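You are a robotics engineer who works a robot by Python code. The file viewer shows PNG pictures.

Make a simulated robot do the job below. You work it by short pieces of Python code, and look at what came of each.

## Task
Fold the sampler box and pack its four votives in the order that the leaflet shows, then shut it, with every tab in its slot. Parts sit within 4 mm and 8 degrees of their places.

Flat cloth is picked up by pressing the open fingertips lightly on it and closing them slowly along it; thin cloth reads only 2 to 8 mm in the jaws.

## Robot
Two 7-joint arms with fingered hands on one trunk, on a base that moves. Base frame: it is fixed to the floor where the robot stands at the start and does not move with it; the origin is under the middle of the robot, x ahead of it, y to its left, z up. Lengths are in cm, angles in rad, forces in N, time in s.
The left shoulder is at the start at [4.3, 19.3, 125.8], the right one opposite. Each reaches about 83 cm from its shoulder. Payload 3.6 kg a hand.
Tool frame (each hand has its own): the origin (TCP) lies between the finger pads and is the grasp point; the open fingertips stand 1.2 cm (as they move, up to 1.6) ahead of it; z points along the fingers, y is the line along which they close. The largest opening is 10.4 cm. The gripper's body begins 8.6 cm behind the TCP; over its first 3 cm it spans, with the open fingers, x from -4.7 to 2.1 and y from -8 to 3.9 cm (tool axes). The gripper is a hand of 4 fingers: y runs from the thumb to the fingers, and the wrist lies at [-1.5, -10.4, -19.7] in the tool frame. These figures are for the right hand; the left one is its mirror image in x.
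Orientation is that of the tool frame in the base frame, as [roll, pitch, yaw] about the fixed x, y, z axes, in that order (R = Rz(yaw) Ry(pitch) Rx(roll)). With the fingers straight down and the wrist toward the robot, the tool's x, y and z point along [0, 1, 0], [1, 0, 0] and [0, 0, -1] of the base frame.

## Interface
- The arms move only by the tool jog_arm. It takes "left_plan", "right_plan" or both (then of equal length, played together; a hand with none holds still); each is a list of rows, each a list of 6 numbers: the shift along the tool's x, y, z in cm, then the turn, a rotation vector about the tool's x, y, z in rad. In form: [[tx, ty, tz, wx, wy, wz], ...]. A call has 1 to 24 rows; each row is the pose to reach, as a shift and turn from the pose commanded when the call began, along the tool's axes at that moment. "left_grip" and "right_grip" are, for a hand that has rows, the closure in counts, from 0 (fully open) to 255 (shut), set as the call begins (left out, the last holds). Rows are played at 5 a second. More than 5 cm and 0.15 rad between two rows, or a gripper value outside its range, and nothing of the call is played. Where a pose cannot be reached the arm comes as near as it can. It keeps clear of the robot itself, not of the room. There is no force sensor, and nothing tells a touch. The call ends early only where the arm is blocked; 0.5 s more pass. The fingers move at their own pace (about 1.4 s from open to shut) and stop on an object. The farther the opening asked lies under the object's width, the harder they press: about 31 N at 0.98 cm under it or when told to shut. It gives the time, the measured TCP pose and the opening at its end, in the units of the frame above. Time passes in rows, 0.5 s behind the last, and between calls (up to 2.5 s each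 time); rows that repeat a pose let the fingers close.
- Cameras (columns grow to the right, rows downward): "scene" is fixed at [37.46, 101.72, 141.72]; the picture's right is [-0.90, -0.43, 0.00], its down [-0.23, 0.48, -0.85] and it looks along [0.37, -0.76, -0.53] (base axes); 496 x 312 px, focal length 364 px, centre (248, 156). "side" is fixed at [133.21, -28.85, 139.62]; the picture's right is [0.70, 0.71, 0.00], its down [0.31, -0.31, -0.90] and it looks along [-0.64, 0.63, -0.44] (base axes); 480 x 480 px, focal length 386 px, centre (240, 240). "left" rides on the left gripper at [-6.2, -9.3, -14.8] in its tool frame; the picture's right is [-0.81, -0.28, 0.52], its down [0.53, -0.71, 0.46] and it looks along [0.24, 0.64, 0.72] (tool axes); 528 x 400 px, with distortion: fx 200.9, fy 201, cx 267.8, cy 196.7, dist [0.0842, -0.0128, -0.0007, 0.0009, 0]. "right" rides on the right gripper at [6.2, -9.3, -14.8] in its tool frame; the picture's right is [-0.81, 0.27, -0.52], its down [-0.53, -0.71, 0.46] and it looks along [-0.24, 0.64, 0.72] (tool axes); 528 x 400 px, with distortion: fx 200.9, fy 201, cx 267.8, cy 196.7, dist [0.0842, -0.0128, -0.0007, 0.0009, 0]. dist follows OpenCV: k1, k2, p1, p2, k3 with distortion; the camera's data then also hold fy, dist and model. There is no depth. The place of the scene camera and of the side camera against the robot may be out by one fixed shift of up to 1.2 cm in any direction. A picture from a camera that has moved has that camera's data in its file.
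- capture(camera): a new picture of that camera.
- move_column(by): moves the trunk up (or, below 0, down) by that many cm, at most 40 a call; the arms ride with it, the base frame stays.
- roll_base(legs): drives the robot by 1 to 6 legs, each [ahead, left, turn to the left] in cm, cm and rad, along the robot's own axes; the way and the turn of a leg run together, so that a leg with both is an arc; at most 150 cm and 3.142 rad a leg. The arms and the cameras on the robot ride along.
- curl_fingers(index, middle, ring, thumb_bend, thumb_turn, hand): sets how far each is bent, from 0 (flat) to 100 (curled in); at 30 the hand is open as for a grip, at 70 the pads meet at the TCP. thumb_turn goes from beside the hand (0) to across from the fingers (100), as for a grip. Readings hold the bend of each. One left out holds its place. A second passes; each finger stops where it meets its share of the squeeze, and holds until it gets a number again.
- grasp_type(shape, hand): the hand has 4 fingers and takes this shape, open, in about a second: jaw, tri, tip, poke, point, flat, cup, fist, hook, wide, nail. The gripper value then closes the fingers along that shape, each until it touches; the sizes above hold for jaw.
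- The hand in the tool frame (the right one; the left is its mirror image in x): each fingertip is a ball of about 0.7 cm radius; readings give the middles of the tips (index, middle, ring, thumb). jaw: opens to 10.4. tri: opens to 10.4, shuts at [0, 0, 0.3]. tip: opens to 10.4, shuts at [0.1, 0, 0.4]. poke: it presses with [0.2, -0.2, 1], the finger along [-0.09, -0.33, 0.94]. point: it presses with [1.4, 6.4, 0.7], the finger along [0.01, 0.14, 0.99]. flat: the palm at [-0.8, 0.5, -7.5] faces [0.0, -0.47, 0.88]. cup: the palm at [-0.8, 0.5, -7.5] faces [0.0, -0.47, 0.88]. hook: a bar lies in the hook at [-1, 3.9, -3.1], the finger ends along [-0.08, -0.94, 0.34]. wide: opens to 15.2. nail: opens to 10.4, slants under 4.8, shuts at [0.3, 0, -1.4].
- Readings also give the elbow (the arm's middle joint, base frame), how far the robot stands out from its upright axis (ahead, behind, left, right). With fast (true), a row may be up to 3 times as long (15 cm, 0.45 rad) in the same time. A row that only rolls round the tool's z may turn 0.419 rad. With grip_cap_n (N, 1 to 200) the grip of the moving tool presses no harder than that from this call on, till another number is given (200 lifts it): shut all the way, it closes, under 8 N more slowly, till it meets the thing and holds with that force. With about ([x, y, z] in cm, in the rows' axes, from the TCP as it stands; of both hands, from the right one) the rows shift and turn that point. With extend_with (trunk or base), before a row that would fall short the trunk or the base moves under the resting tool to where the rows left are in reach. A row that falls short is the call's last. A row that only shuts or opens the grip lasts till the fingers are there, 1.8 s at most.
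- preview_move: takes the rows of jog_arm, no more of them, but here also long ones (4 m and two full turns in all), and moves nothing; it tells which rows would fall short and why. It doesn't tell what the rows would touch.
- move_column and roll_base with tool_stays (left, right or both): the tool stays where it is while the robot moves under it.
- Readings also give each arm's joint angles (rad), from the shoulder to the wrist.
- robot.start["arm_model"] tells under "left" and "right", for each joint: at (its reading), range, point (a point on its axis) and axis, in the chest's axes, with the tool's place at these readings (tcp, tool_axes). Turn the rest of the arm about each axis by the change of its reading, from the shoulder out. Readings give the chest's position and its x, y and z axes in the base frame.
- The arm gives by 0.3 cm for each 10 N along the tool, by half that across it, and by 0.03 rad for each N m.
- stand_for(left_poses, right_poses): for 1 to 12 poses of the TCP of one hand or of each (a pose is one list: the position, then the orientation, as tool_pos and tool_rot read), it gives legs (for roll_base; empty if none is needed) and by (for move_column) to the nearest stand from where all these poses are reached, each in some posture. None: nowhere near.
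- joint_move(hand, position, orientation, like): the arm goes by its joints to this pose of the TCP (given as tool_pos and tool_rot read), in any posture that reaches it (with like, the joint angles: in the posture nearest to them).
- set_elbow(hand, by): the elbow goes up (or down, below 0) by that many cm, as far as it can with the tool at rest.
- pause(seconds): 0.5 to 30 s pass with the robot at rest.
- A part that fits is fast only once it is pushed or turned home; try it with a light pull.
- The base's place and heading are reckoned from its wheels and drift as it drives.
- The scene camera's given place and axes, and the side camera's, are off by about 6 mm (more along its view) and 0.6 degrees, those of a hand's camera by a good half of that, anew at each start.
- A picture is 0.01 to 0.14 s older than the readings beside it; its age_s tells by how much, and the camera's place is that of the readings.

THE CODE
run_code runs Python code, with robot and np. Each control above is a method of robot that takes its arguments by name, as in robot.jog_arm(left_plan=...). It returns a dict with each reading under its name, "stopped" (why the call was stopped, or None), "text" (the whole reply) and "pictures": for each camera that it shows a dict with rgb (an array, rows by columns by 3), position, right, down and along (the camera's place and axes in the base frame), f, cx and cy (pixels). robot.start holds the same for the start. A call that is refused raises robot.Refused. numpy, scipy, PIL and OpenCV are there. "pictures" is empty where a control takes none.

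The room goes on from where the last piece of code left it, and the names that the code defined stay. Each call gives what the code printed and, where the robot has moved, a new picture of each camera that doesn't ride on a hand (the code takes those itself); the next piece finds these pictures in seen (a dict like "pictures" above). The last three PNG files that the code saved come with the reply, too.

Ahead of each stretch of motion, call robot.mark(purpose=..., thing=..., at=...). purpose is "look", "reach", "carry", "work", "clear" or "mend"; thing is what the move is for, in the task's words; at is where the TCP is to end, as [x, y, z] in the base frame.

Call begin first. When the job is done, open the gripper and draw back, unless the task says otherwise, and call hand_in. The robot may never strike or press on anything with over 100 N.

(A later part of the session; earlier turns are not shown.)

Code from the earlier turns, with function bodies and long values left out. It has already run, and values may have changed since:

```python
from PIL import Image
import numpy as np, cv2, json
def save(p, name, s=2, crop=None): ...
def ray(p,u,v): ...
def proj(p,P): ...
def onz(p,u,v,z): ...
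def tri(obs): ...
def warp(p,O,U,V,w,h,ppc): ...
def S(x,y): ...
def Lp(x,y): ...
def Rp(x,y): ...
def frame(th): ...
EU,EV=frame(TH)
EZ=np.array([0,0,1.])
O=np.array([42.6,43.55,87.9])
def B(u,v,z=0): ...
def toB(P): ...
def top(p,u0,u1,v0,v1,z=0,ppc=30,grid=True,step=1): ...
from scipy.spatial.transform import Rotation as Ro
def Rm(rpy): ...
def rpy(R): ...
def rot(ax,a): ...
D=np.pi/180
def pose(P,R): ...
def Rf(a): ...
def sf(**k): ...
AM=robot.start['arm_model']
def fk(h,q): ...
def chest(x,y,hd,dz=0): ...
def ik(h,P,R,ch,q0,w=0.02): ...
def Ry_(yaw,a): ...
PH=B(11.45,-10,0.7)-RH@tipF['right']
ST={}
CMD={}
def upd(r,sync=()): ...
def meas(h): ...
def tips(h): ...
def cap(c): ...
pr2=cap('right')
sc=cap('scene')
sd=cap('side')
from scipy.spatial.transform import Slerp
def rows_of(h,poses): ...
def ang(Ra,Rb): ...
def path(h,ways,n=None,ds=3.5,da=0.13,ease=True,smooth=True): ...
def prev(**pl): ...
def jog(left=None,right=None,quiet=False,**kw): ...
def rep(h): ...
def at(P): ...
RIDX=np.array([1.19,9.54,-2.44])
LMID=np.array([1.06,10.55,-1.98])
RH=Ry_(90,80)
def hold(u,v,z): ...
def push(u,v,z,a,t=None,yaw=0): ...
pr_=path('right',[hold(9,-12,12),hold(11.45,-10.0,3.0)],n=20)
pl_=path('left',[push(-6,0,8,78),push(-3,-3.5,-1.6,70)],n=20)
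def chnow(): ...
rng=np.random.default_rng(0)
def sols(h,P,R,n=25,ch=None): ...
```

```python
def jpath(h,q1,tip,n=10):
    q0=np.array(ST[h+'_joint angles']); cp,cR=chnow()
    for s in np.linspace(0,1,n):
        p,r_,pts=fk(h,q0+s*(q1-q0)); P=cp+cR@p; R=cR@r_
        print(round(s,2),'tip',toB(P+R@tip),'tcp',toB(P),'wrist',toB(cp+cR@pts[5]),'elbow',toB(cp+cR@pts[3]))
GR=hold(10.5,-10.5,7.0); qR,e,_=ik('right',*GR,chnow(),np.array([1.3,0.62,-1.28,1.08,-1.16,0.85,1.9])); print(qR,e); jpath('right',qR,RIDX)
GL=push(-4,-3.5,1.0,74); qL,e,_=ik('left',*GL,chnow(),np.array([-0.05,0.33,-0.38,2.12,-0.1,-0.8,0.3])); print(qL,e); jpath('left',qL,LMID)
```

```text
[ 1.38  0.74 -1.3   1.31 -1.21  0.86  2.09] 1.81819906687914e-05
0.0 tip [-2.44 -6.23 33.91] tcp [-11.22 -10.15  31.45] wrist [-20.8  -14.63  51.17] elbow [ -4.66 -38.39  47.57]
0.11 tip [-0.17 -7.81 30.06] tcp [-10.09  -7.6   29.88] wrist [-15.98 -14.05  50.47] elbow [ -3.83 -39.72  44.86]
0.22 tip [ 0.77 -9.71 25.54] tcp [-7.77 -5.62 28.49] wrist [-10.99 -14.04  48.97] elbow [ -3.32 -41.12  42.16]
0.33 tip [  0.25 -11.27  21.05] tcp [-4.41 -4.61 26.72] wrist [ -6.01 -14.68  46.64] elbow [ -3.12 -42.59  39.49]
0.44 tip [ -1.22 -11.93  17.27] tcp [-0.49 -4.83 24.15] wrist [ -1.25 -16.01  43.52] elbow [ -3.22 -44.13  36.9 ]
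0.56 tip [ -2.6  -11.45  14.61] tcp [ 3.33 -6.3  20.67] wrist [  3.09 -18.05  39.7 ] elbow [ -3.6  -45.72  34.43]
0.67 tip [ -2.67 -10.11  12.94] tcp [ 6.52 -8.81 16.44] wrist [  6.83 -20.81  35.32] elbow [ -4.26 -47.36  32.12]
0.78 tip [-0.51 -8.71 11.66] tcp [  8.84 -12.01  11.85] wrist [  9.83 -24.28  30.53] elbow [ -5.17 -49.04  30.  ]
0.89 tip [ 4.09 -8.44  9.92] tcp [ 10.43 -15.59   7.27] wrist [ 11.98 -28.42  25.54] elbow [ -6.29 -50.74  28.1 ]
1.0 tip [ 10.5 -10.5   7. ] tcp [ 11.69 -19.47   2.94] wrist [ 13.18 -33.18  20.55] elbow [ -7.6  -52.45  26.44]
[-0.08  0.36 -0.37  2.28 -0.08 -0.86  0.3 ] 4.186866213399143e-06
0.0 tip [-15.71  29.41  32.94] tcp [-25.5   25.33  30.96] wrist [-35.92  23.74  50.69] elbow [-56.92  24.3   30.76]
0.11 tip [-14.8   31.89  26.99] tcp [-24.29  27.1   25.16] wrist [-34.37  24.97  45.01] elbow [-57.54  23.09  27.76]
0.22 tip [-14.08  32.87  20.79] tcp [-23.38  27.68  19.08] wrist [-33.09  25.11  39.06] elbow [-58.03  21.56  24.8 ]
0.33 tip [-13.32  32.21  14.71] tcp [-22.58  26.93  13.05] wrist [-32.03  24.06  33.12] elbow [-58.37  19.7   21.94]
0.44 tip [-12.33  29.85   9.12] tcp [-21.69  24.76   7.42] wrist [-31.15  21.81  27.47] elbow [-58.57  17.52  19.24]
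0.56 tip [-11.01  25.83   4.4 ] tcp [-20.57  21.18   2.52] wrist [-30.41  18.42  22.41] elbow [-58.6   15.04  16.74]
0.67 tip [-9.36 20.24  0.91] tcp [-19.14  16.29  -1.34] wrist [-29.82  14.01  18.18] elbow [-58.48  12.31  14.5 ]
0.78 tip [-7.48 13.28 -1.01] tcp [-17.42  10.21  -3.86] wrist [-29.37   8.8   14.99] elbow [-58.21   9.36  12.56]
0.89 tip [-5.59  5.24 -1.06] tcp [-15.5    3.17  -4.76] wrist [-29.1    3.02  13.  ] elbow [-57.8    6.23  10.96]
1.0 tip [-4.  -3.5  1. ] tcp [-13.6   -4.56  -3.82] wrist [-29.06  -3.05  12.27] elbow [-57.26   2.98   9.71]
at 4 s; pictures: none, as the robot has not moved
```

```python
def jm(h,G,q):
    r=upd(robot.joint_move(hand=h,position=[float(x) for x in G[0]],orientation=[float(x) for x in rpy(G[1])],like=[float(x) for x in q])); CMD[h]=G; rep(h); return r
robot.mark(purpose='reach',thing='sampler box floor',at=at(GR[0]))
r=jm('right',GR,qR); print(r['text'][:300])
robot.mark(purpose='reach',thing='sampler box front edge',at=at(GL[0]))
r=jm('left',GL,qL)
pl3=cap('left'); pr3=cap('right'); sc=cap('scene')
save(pl3,'a.png',2); save(pr3,'b.png',2); save(sc,'c.png',4,(170,90,450,300))
print(ST['chest position'],ST['right_fingertips'],ST['left_fingertips'])
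```

```text
right t 8.1 tcpB [ 11.72 -19.4    2.89] err [ 0.03  0.07 -0.05] rot err [ 0.  -0.1 -0.1] open 9.61 bend [1.0, 0.0, 0.0, 71.0, 0.0]
   tipsB [[10.54, -10.43, 6.95], [12.75, -9.31, 6.74], [14.97, -10.18, 6.98], [7.66, -14.63, 8.51]] q [1.379, 0.733, -1.286, 1.309, -1.223, 0.86, 2.103]
time: 8.1
left_tool_pos: [12.61, 63.18, 118.78]
left_tool_rot: [-3.141, 0.001, 2.067]
left_opening: 9.62
left_shape: flat
left_bend: [1.0, 0.0, 0.0, 70.0, 0.0]
left_fingertips: [[-1.19, 9.64, -2.42], [1.15, 10.61, -2.04], [3.26, 9.67, -2.27], [-3.91, 5.72, -4.77]]
left_joint angles: [-0.164, 1.239, 
left t 11.1 tcpB [-13.59  -4.62  -3.86] err [ 0.   -0.06 -0.05] rot err [-0.1 -0.1  0.1] open 9.62 bend [1.0, 0.0, 0.0, 70.0, 0.0]
   tipsB [[-5.0, -5.79, 1.14], [-3.96, -3.45, 1.04], [-4.93, -1.34, 0.99], [-9.41, -8.51, 2.32]] q [-0.089, 0.361, -0.372, 2.274, -0.079, -0.853, 0.298]
[6.34, 12.7, 126.55] [[1.19, 9.54, -2.44], [-1.02, 10.61, -2.04], [-3.24, 9.79, -2.42], [4.06, 5.67, -4.71]] [[-1.19, 9.64, -2.42], [1.15, 10.61, -2.04], [3.26, 9.67, -2.27], [-3.91, 5.72, -4.77]]
at 11 s; pictures: scene, side, a.png, b.png, c.png
```

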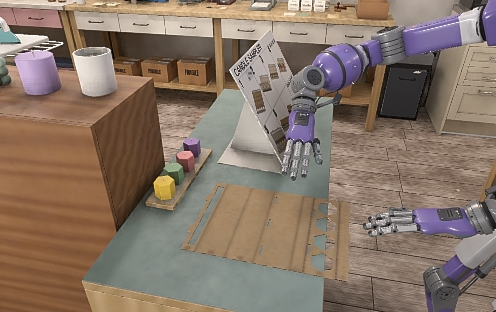

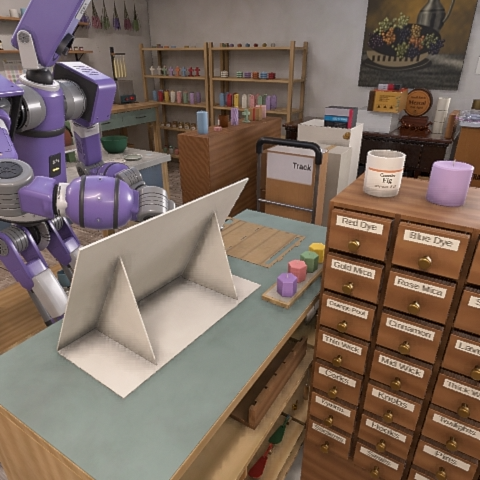

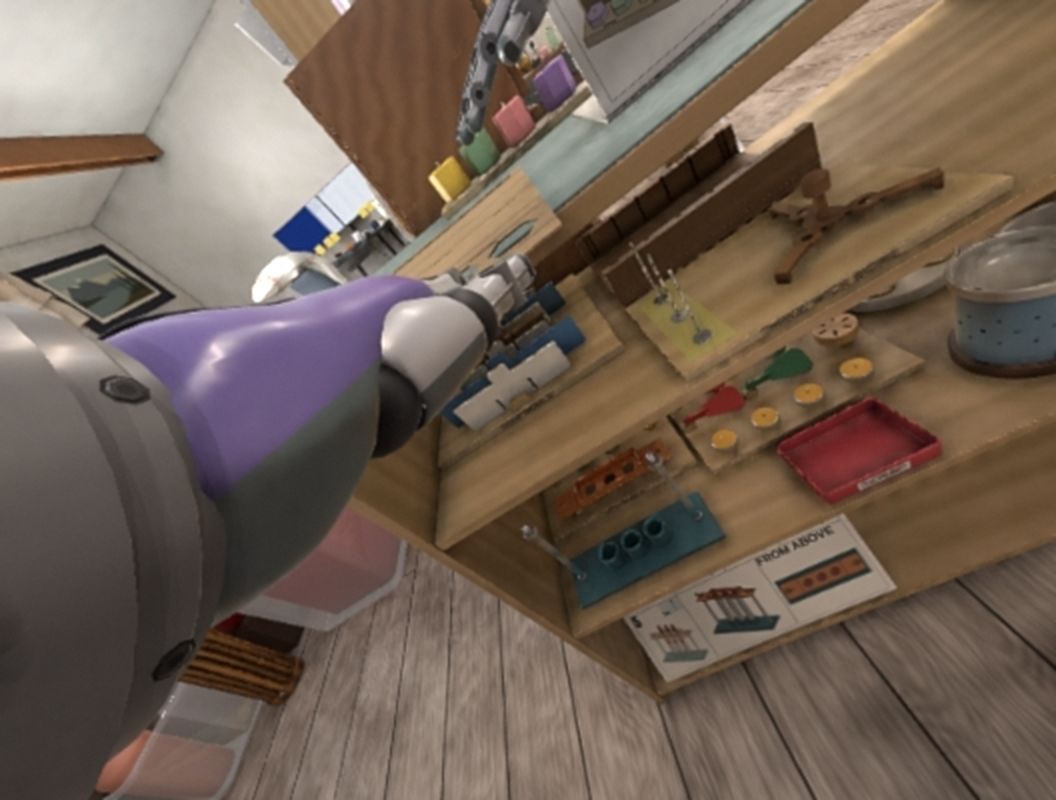

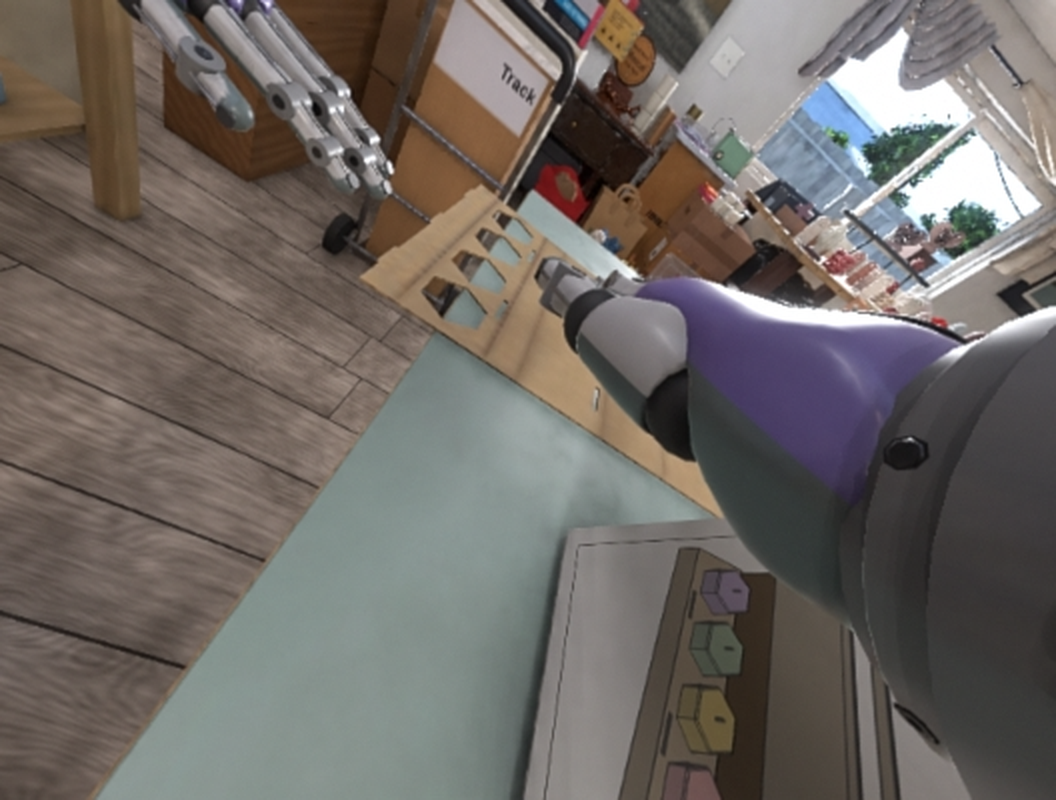

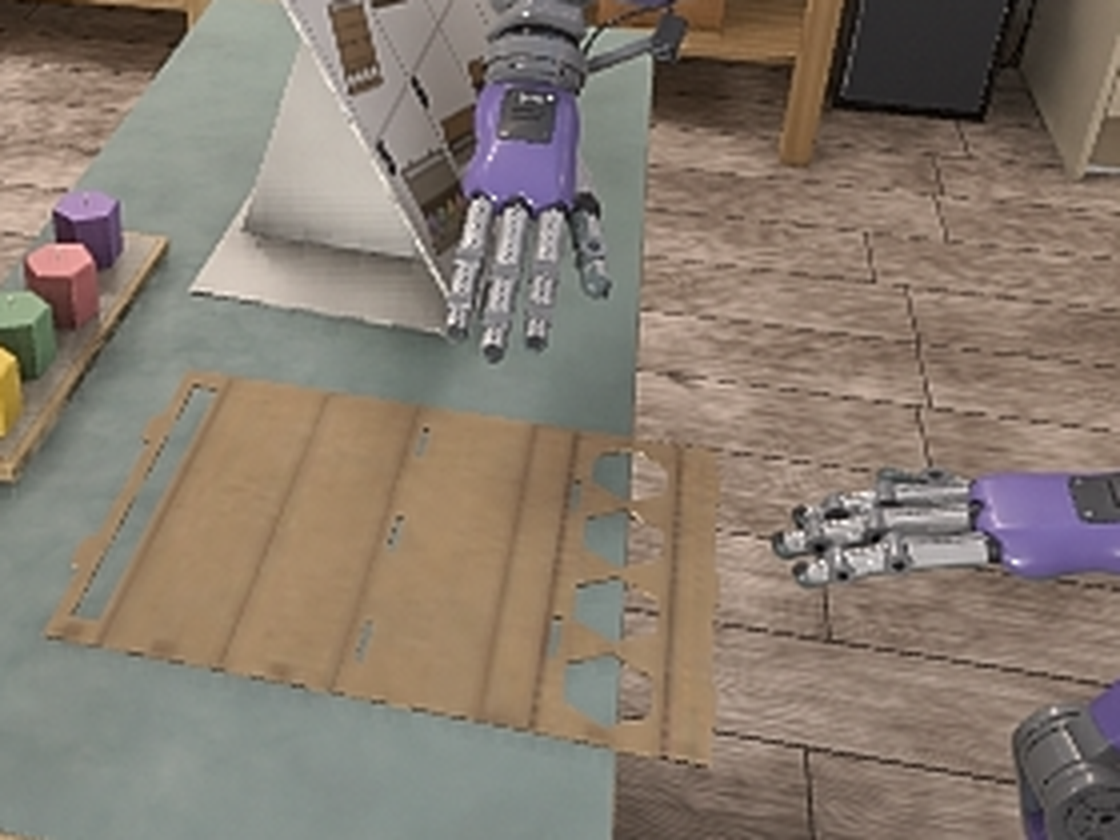

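```python
HW=11.45
def chain(h1=0,h2=0,h3=0,h4=0,h5=0,h6=0):
    # (u,z) of the creases; near chain then far chain
    p=np.array([10.5,0.]); near=[p]; a=0
    for l,h in((2.5,h1),(6.0,h2),(2.1,h3)):
        a+=h*D; p=p+l*np.array([-np.cos(a),np.sin(a)]); near.append(p)
    p=np.array([17.5,0.]); far=[p]; a=0
    for l,h in((5.6,h4),(6.2,h5),(2.9,h6)):
        a+=h*D; p=p+l*np.array([np.cos(a),np.sin(a)]); far.append(p)
    return near[::-1]+far
def ov(p,crop,s,hs=None,hands=('left','right'),pts=(),name=None):
    a=p['rgb'][crop[1]:crop[3],crop[0]:crop[2]].astype(np.uint8)
    a=cv2.resize(a,None,fx=s,fy=s,interpolation=cv2.INTER_CUBIC)
    T=lambda P:((proj(p,P)-np.array(crop[:2])+.5)*s-.5)
    def line(A,Bb,c):
        q=T(np.linspace(A,Bb,12))
        if np.all(np.abs(q)<5000): cv2.polylines(a,[np.round(q*16).astype(np.int32)],False,c,1,cv2.LINE_AA,4)
    if hs is not None:
        c=chain(*hs)
        for x in c: line(B(x[0],-HW,x[1]),B(x[0],HW,x[1]),(0,255,255))
        for x,y in zip(c,c[1:]):
            for v in(-HW,HW): line(B(x[0],v,x[1]),B(y[0],v,y[1]),(0,255,255))
    for h in hands:
        for t in tips(h):
            q=T(t); rr=np.linalg.norm(T(t+0.7*np.array(p['right']))-q)
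            if np.all(np.abs(q)<5000) and rr<500: cv2.circle(a,tuple(np.round(q*16).astype(int)),int(rr*16),(255,0,0),1,cv2.LINE_AA,4)
    for t in pts:
        q=T(t); cv2.circle(a,tuple(np.round(q*16).astype(int)),40,(0,255,0),-1,cv2.LINE_AA,4)
    if name: Image.fromarray(a).save(name)
    return a
ov(sc,(170,130,430,300),5,(0,0,0),name='a.png'); ov(pr3,(90,30,370,270),5,(0,0,0),name='b.png'); ov(pl3,(180,0,340,160),7,(0,0,0),name='c.png')
```

```text
at 11 s; pictures: a.png, b.png, c.png
```

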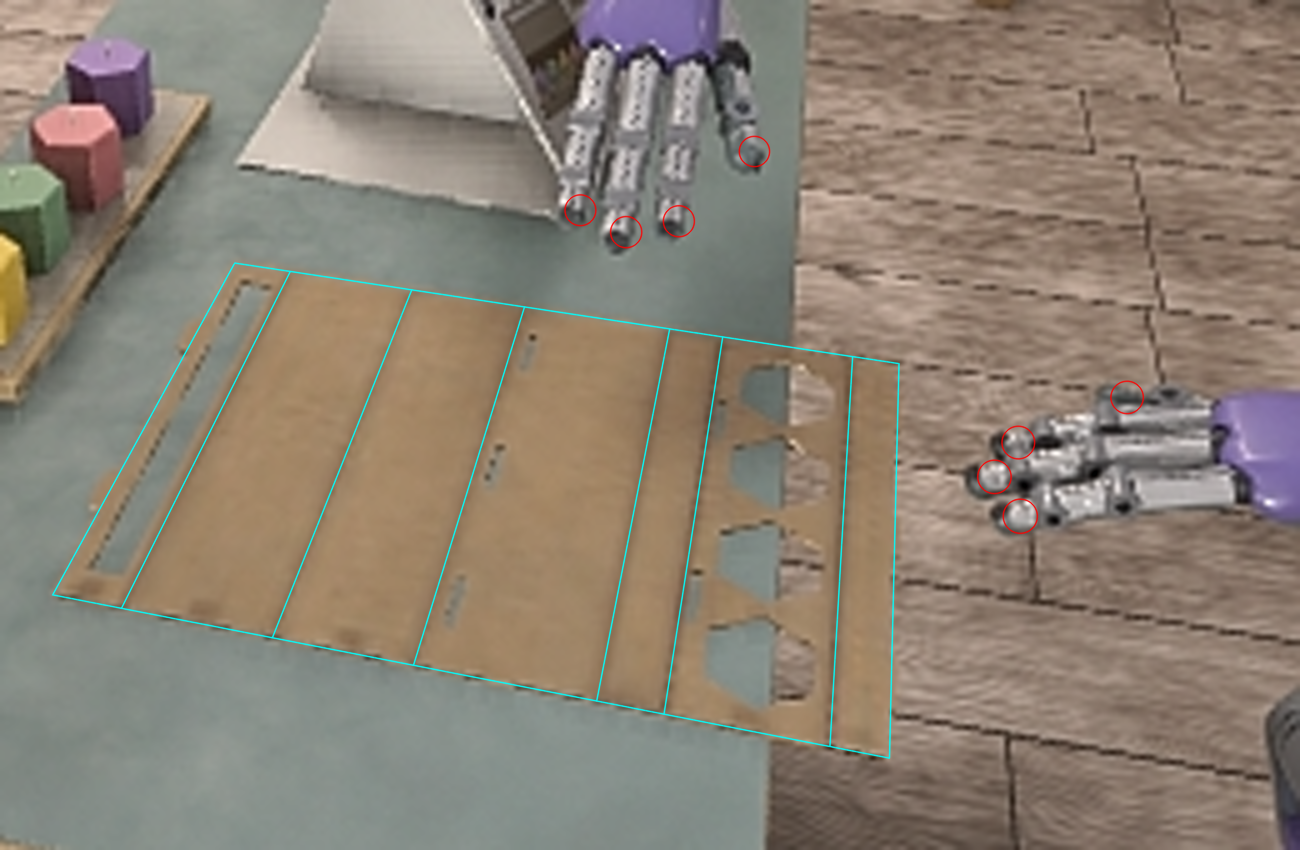

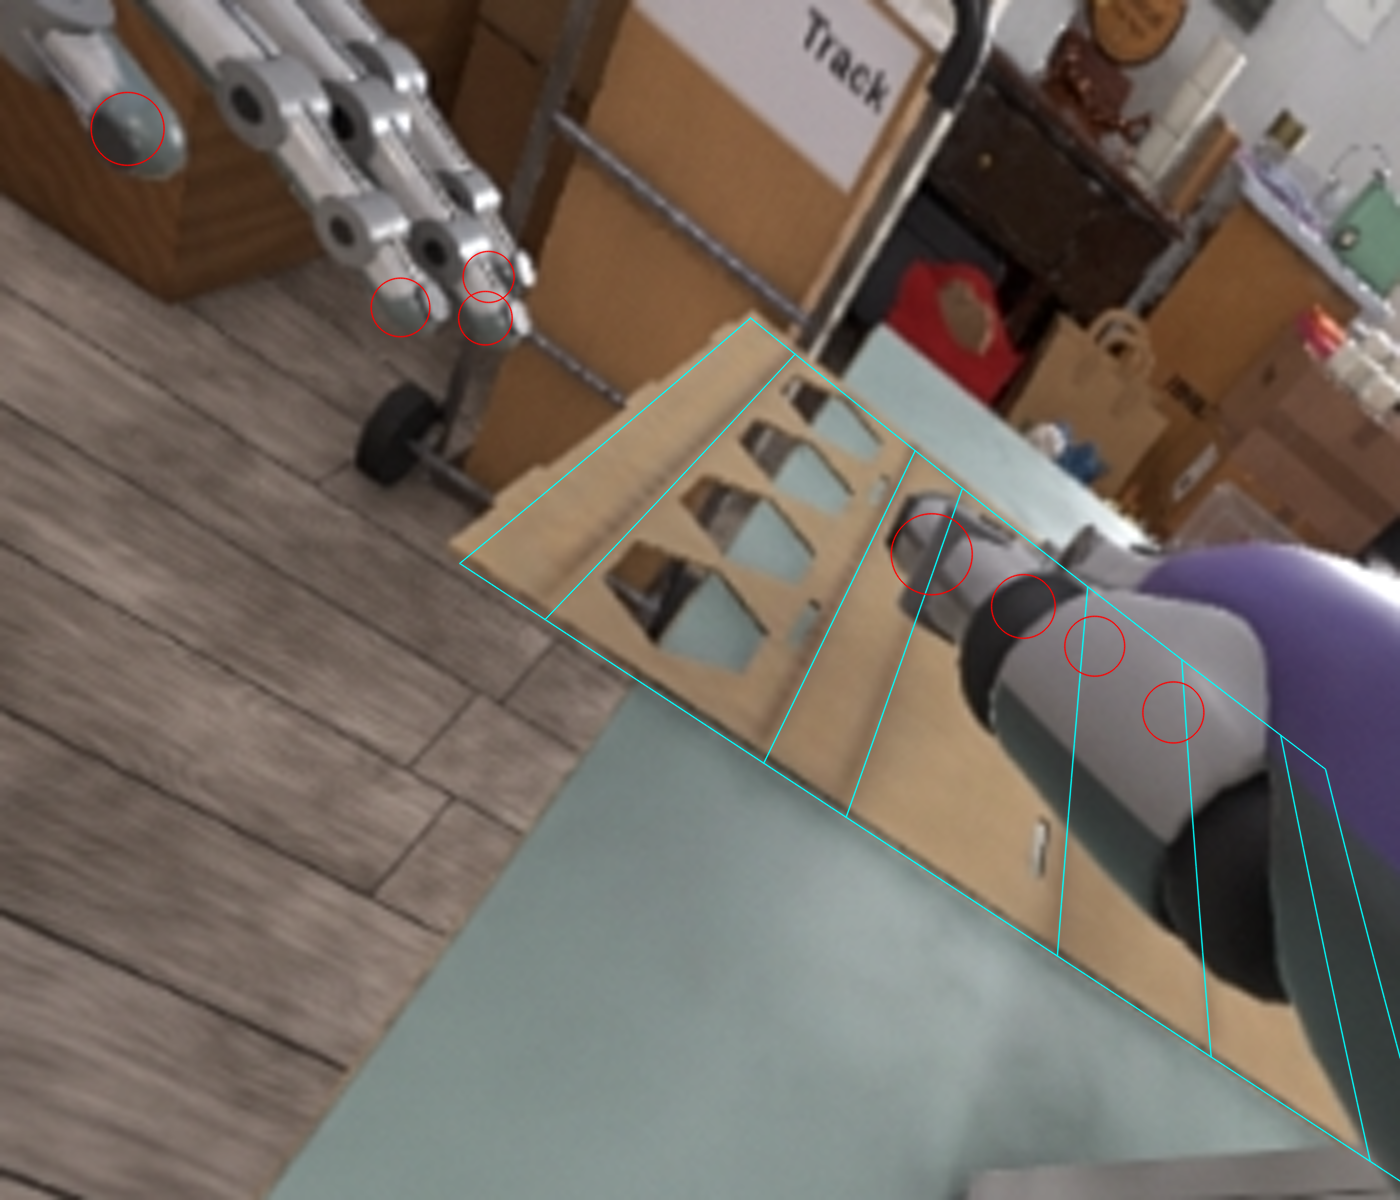

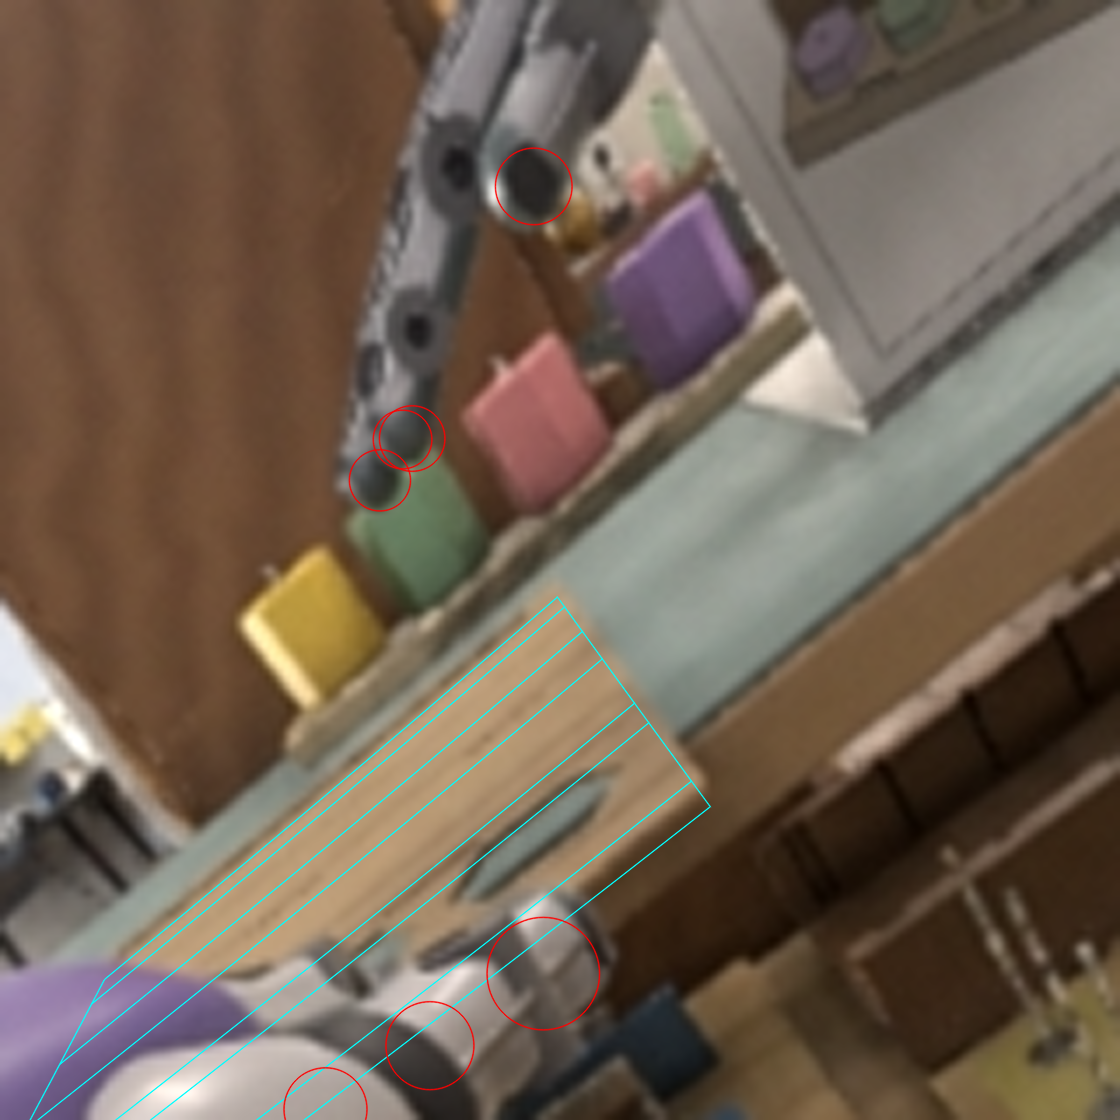

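```python
O=O-0.17*EU+np.array([0,0,0.08])
LMID=np.array([1.15,10.61,-2.04])
G1=hold(11.42,-10.2,1.1)
G2=push(1.1,-3.5,-1.6,70)
pr_=path('right',[hold(11.42,-10.2,3.0),G1],n=7)
pl_=path('left',[push(-2.0,-3.5,-1.6,70),G2],n=7)
p=prev(left=pl_,right=pr_)
if 'short' not in p['text'] or 'no row' in p['text'].lower():
    robot.mark(purpose='reach',thing='sampler box',at=at(G2[0]))
    r=jog(left=pl_,right=pr_,grip_cap_n=12)
    pl4=cap('left'); pr4=cap('right'); sc=cap('scene')
    ov(sc,(230,150,400,290),7,(0,0,0),name='a.png'); ov(pr4,(130,30,370,270),5,(0,0,0),name='b.png'); ov(pl4,(180,0,340,160),7,(0,0,0),name='c.png')
```

```text
every row is in reach
left fingertips at the last pose, as now bent (base frame): [[43.6, 37.8, 86.4], [44.2, 40.3, 86.3], [42.8, 42.2, 86.4], [39.8, 34.2, 87.2]]
right fingertips at the last pose, as now bent (base frame): [[55.6, 35.9, 89.1], [57.6, 37.3, 88.8], [60.0, 37.0, 89.1], [53.8, 31.1, 90.6]]
left t 12.7 tcpB [-8.22 -4.45 -7.06] err [-0.05  0.2   0.09] rot err [-0.  0.  0.] open 9.62 bend [1.0, 0.0, 0.0, 70.0, 0.0]
   tipsB [[0.01, -5.63, -1.49], [1.05, -3.29, -1.52], [0.09, -1.18, -1.62], [-4.47, -8.36, -0.62]] q [0.038, 0.293, -0.396, 2.039, -0.096, -0.691, 0.293]
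right t 12.7 tcpB [ 12.57 -19.21  -2.93] err [-0.04 -0.04  0.03] rot err [ 0.1 -0.1 -0.1] open 9.61 bend [1.0, 0.0, 0.0, 71.0, 0.0]
   tipsB [[11.39, -10.25, 1.15], [13.6, -9.13, 0.94], [15.82, -10.01, 1.18], [8.51, -14.46, 2.7]] q [1.288, 0.627, -1.264, 1.101, -1.178, 0.846, 1.915]
at 13 s; pictures: scene, side, a.png, b.png, c.png
```

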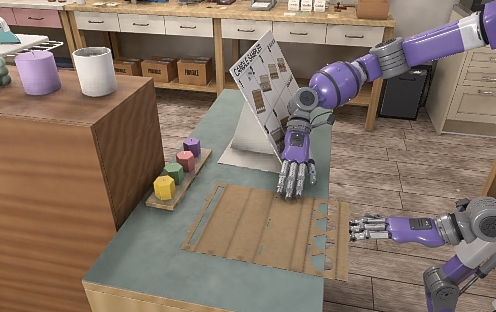

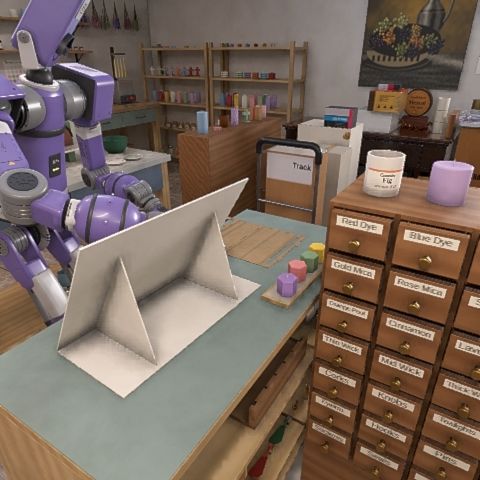

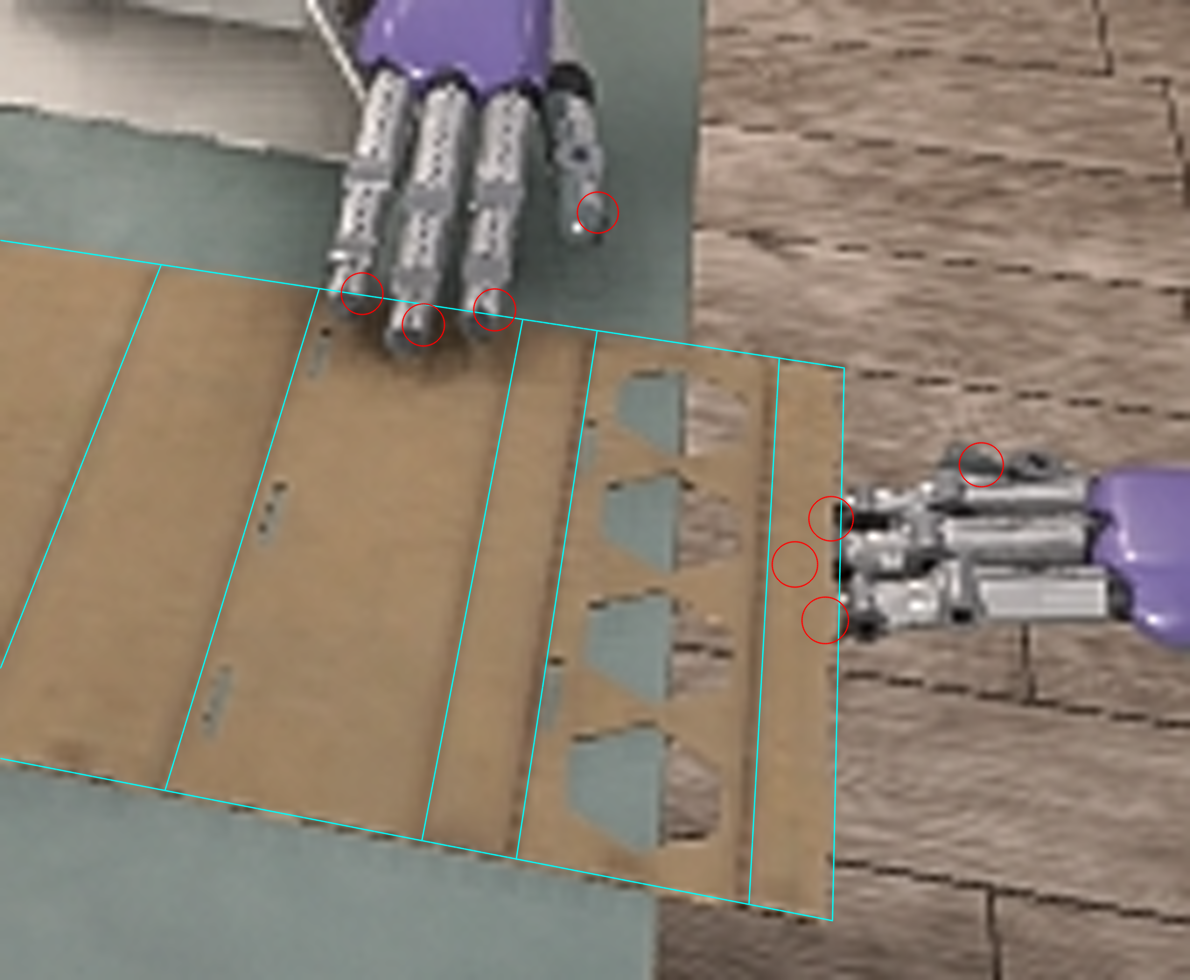

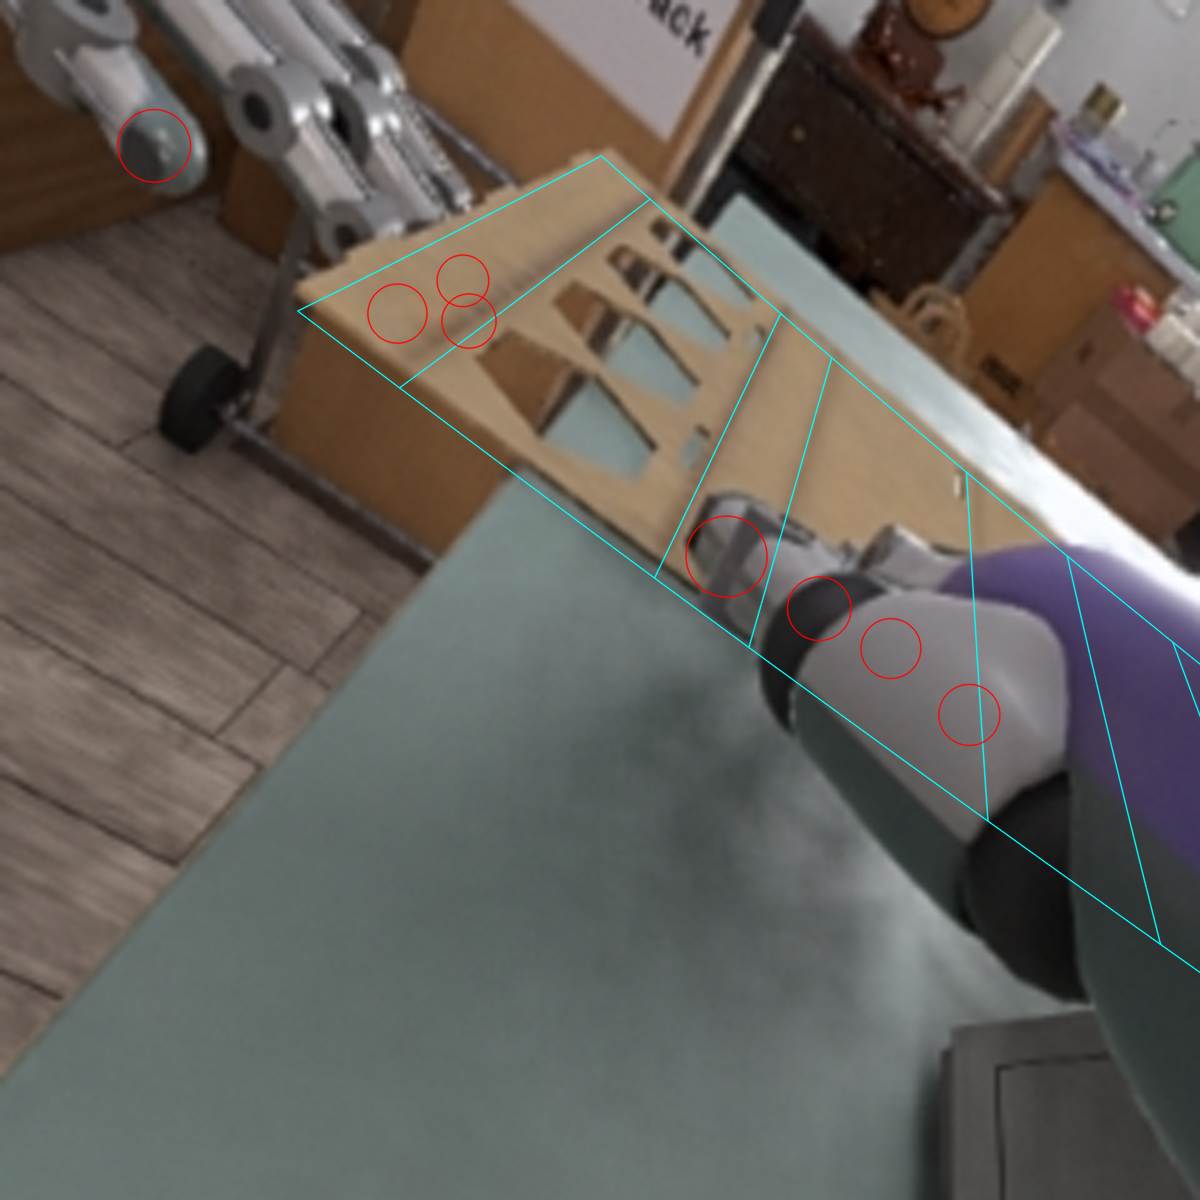

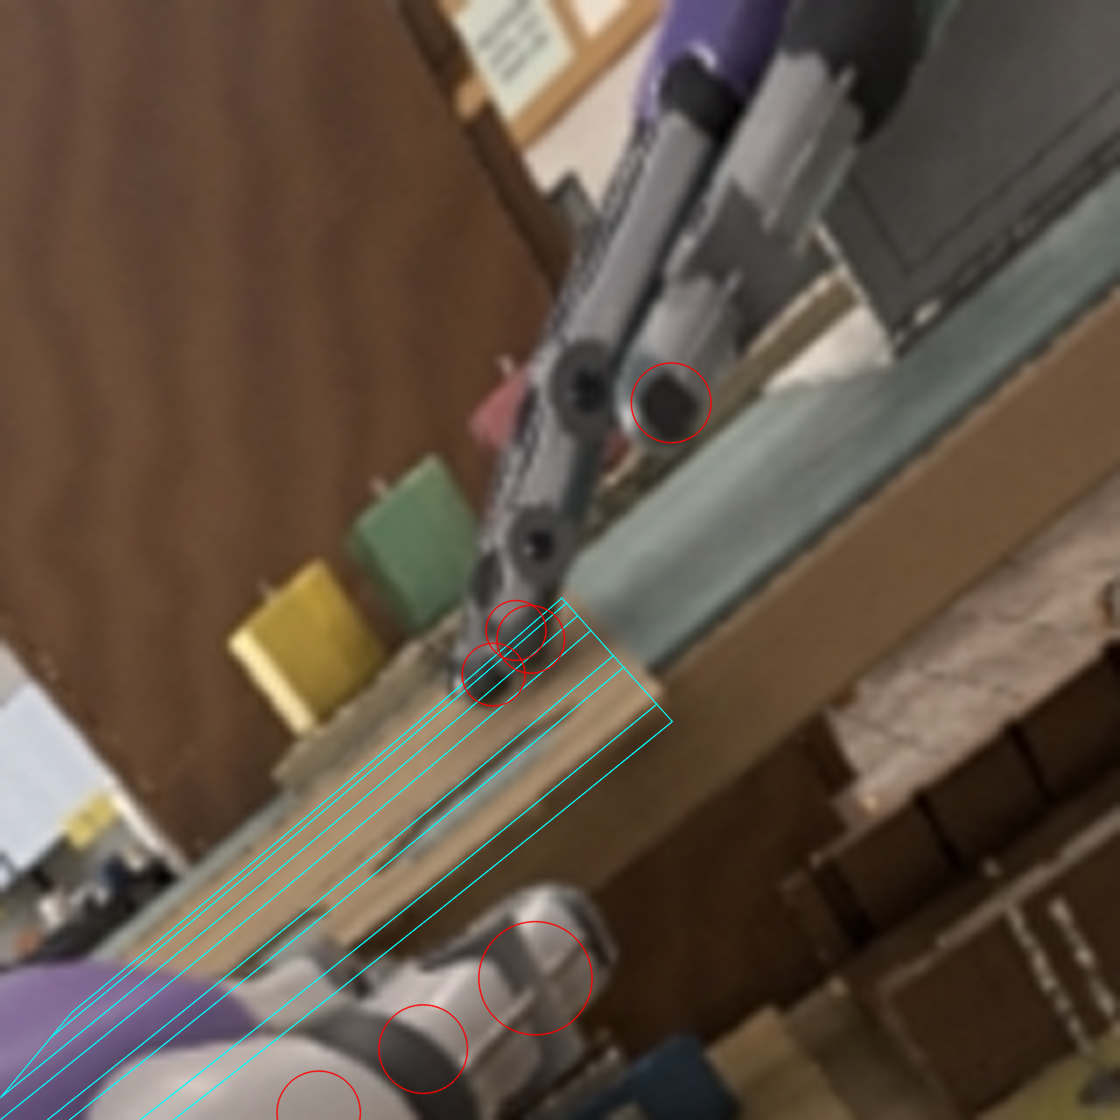

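```python
robot.mark(purpose='work',thing='sampler box floor (hold down)',at=at(CMD['right'][0]))
r=upd(robot.curl_fingers(index=9,middle=8,ring=9,hand='right')); rep('right'); print(ST['right_fingertips'],ST['right_shape'])
pl4=cap('left'); ov(pl4,(200,20,320,130),9,None,name='c.png')
```

```text
right t 14.0 tcpB [ 12.5  -19.04  -2.58] err [-0.11  0.14  0.38] rot err [ 1.2 -0.2 -0.1] open 3.94 bend [7.0, 4.0, 8.0, 74.0, 6.0]
   tipsB [[11.49, -10.57, 0.7], [13.58, -9.32, 0.73], [15.6, -10.65, 0.6], [8.42, -14.38, 3.13]] q [1.283, 0.63, -1.251, 1.11, -1.166, 0.841, 1.902]
[[1.0, 8.94, -1.58], [-1.09, 10.17, -1.35], [-3.11, 8.85, -1.48], [4.06, 5.67, -4.71]] fingers
at 14 s; pictures: scene, side, c.png
```

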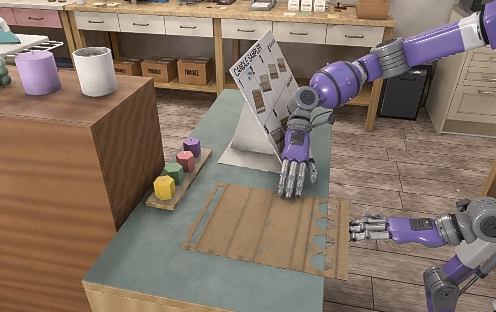

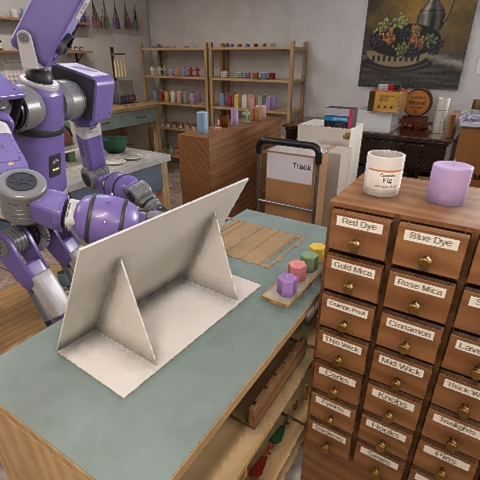

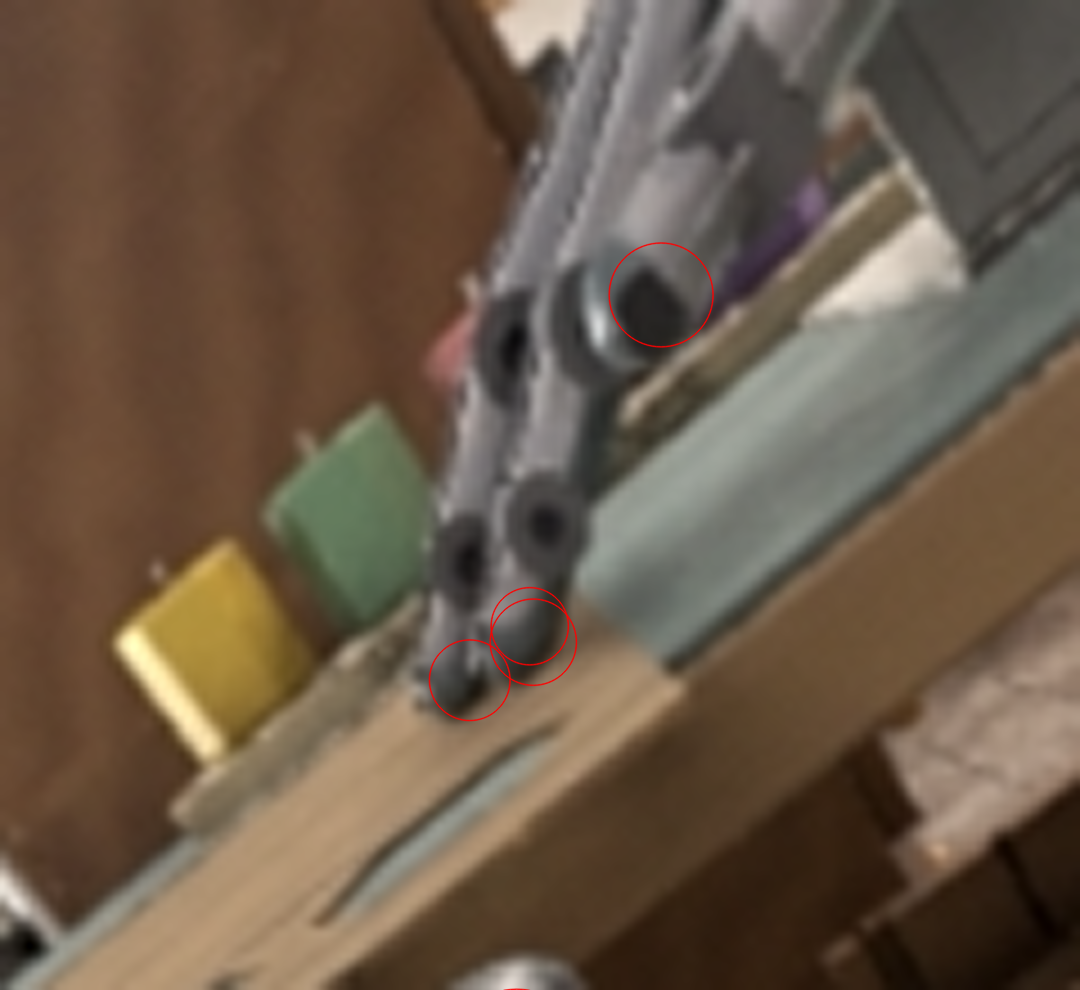

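```python
def arc(c,s,off,th): 
    t=th*D; return c[0]-s*np.cos(t)-off*np.sin(t), c[1]+s*np.sin(t)-off*np.cos(t)
def P1(th):
    u,z=arc((10.5,0),9.35,1.0,th); return push(u,-3.5,z,70+10*max(th,0)/90)
ths=[0,6,14,23,32,41,50,59,68,77,85,90]
pl_=[P1(t) for t in ths]
p=prev(left=pl_)
robot.mark(purpose='work',thing='sampler box front wall',at=at(pl_[-1][0]))
r=jog(left=pl_); rep('right')
def look(hs=None,cs=(230,130,400,290),cr=(130,10,370,250),cl=(120,0,400,260)):
    global pl,pr,sc,sd
    pl=cap('left'); pr=cap('right'); sc=cap('scene'); sd=cap('side')
    ov(sc,cs,int(1150/max(cs[2]-cs[0],cs[3]-cs[1])),hs,name='a.png'); ov(pr,cr,int(1200/max(cr[2]-cr[0],cr[3]-cr[1])),hs,name='b.png'); ov(pl,cl,int(1200/max(cl[2]-cl[0],cl[3]-cl[1])),hs,name='c.png')
look((90,0,0))
```

```text
every row is in reach
left fingertips at the last pose, as now bent (base frame): [[51.9, 39.5, 97.5], [52.5, 41.9, 97.3], [51.1, 43.9, 97.5], [48.3, 35.9, 99.1]]
left t 17.6 tcpB [-0.52 -4.73  5.39] err [ 0.07 -0.08 -0.11] rot err [-0.1 -0.2 -0. ] open 9.62 bend [1.0, 1.0, 0.0, 70.0, 0.0]
   tipsB [[8.54, -5.91, 9.48], [9.41, -3.59, 8.89], [8.6, -1.46, 9.33], [4.26, -8.63, 11.1]] q [0.538, 0.223, -0.45, 2.121, 0.119, -1.4, 0.272]
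right t 17.6 tcpB [ 12.52 -19.05  -2.45] err [-0.09  0.12  0.51] rot err [ 1.4 -0.2  0.1] open 3.96 bend [7.0, 5.0, 8.0, 75.0, 6.0]
   tipsB [[11.49, -10.64, 0.72], [13.73, -9.48, 0.81], [15.61, -10.66, 0.76], [8.43, -14.43, 3.27]] q [1.283, 0.635, -1.248, 1.115, -1.164, 0.843, 1.901]
at 18 s; pictures: scene, side, a.png, b.png, c.png
```

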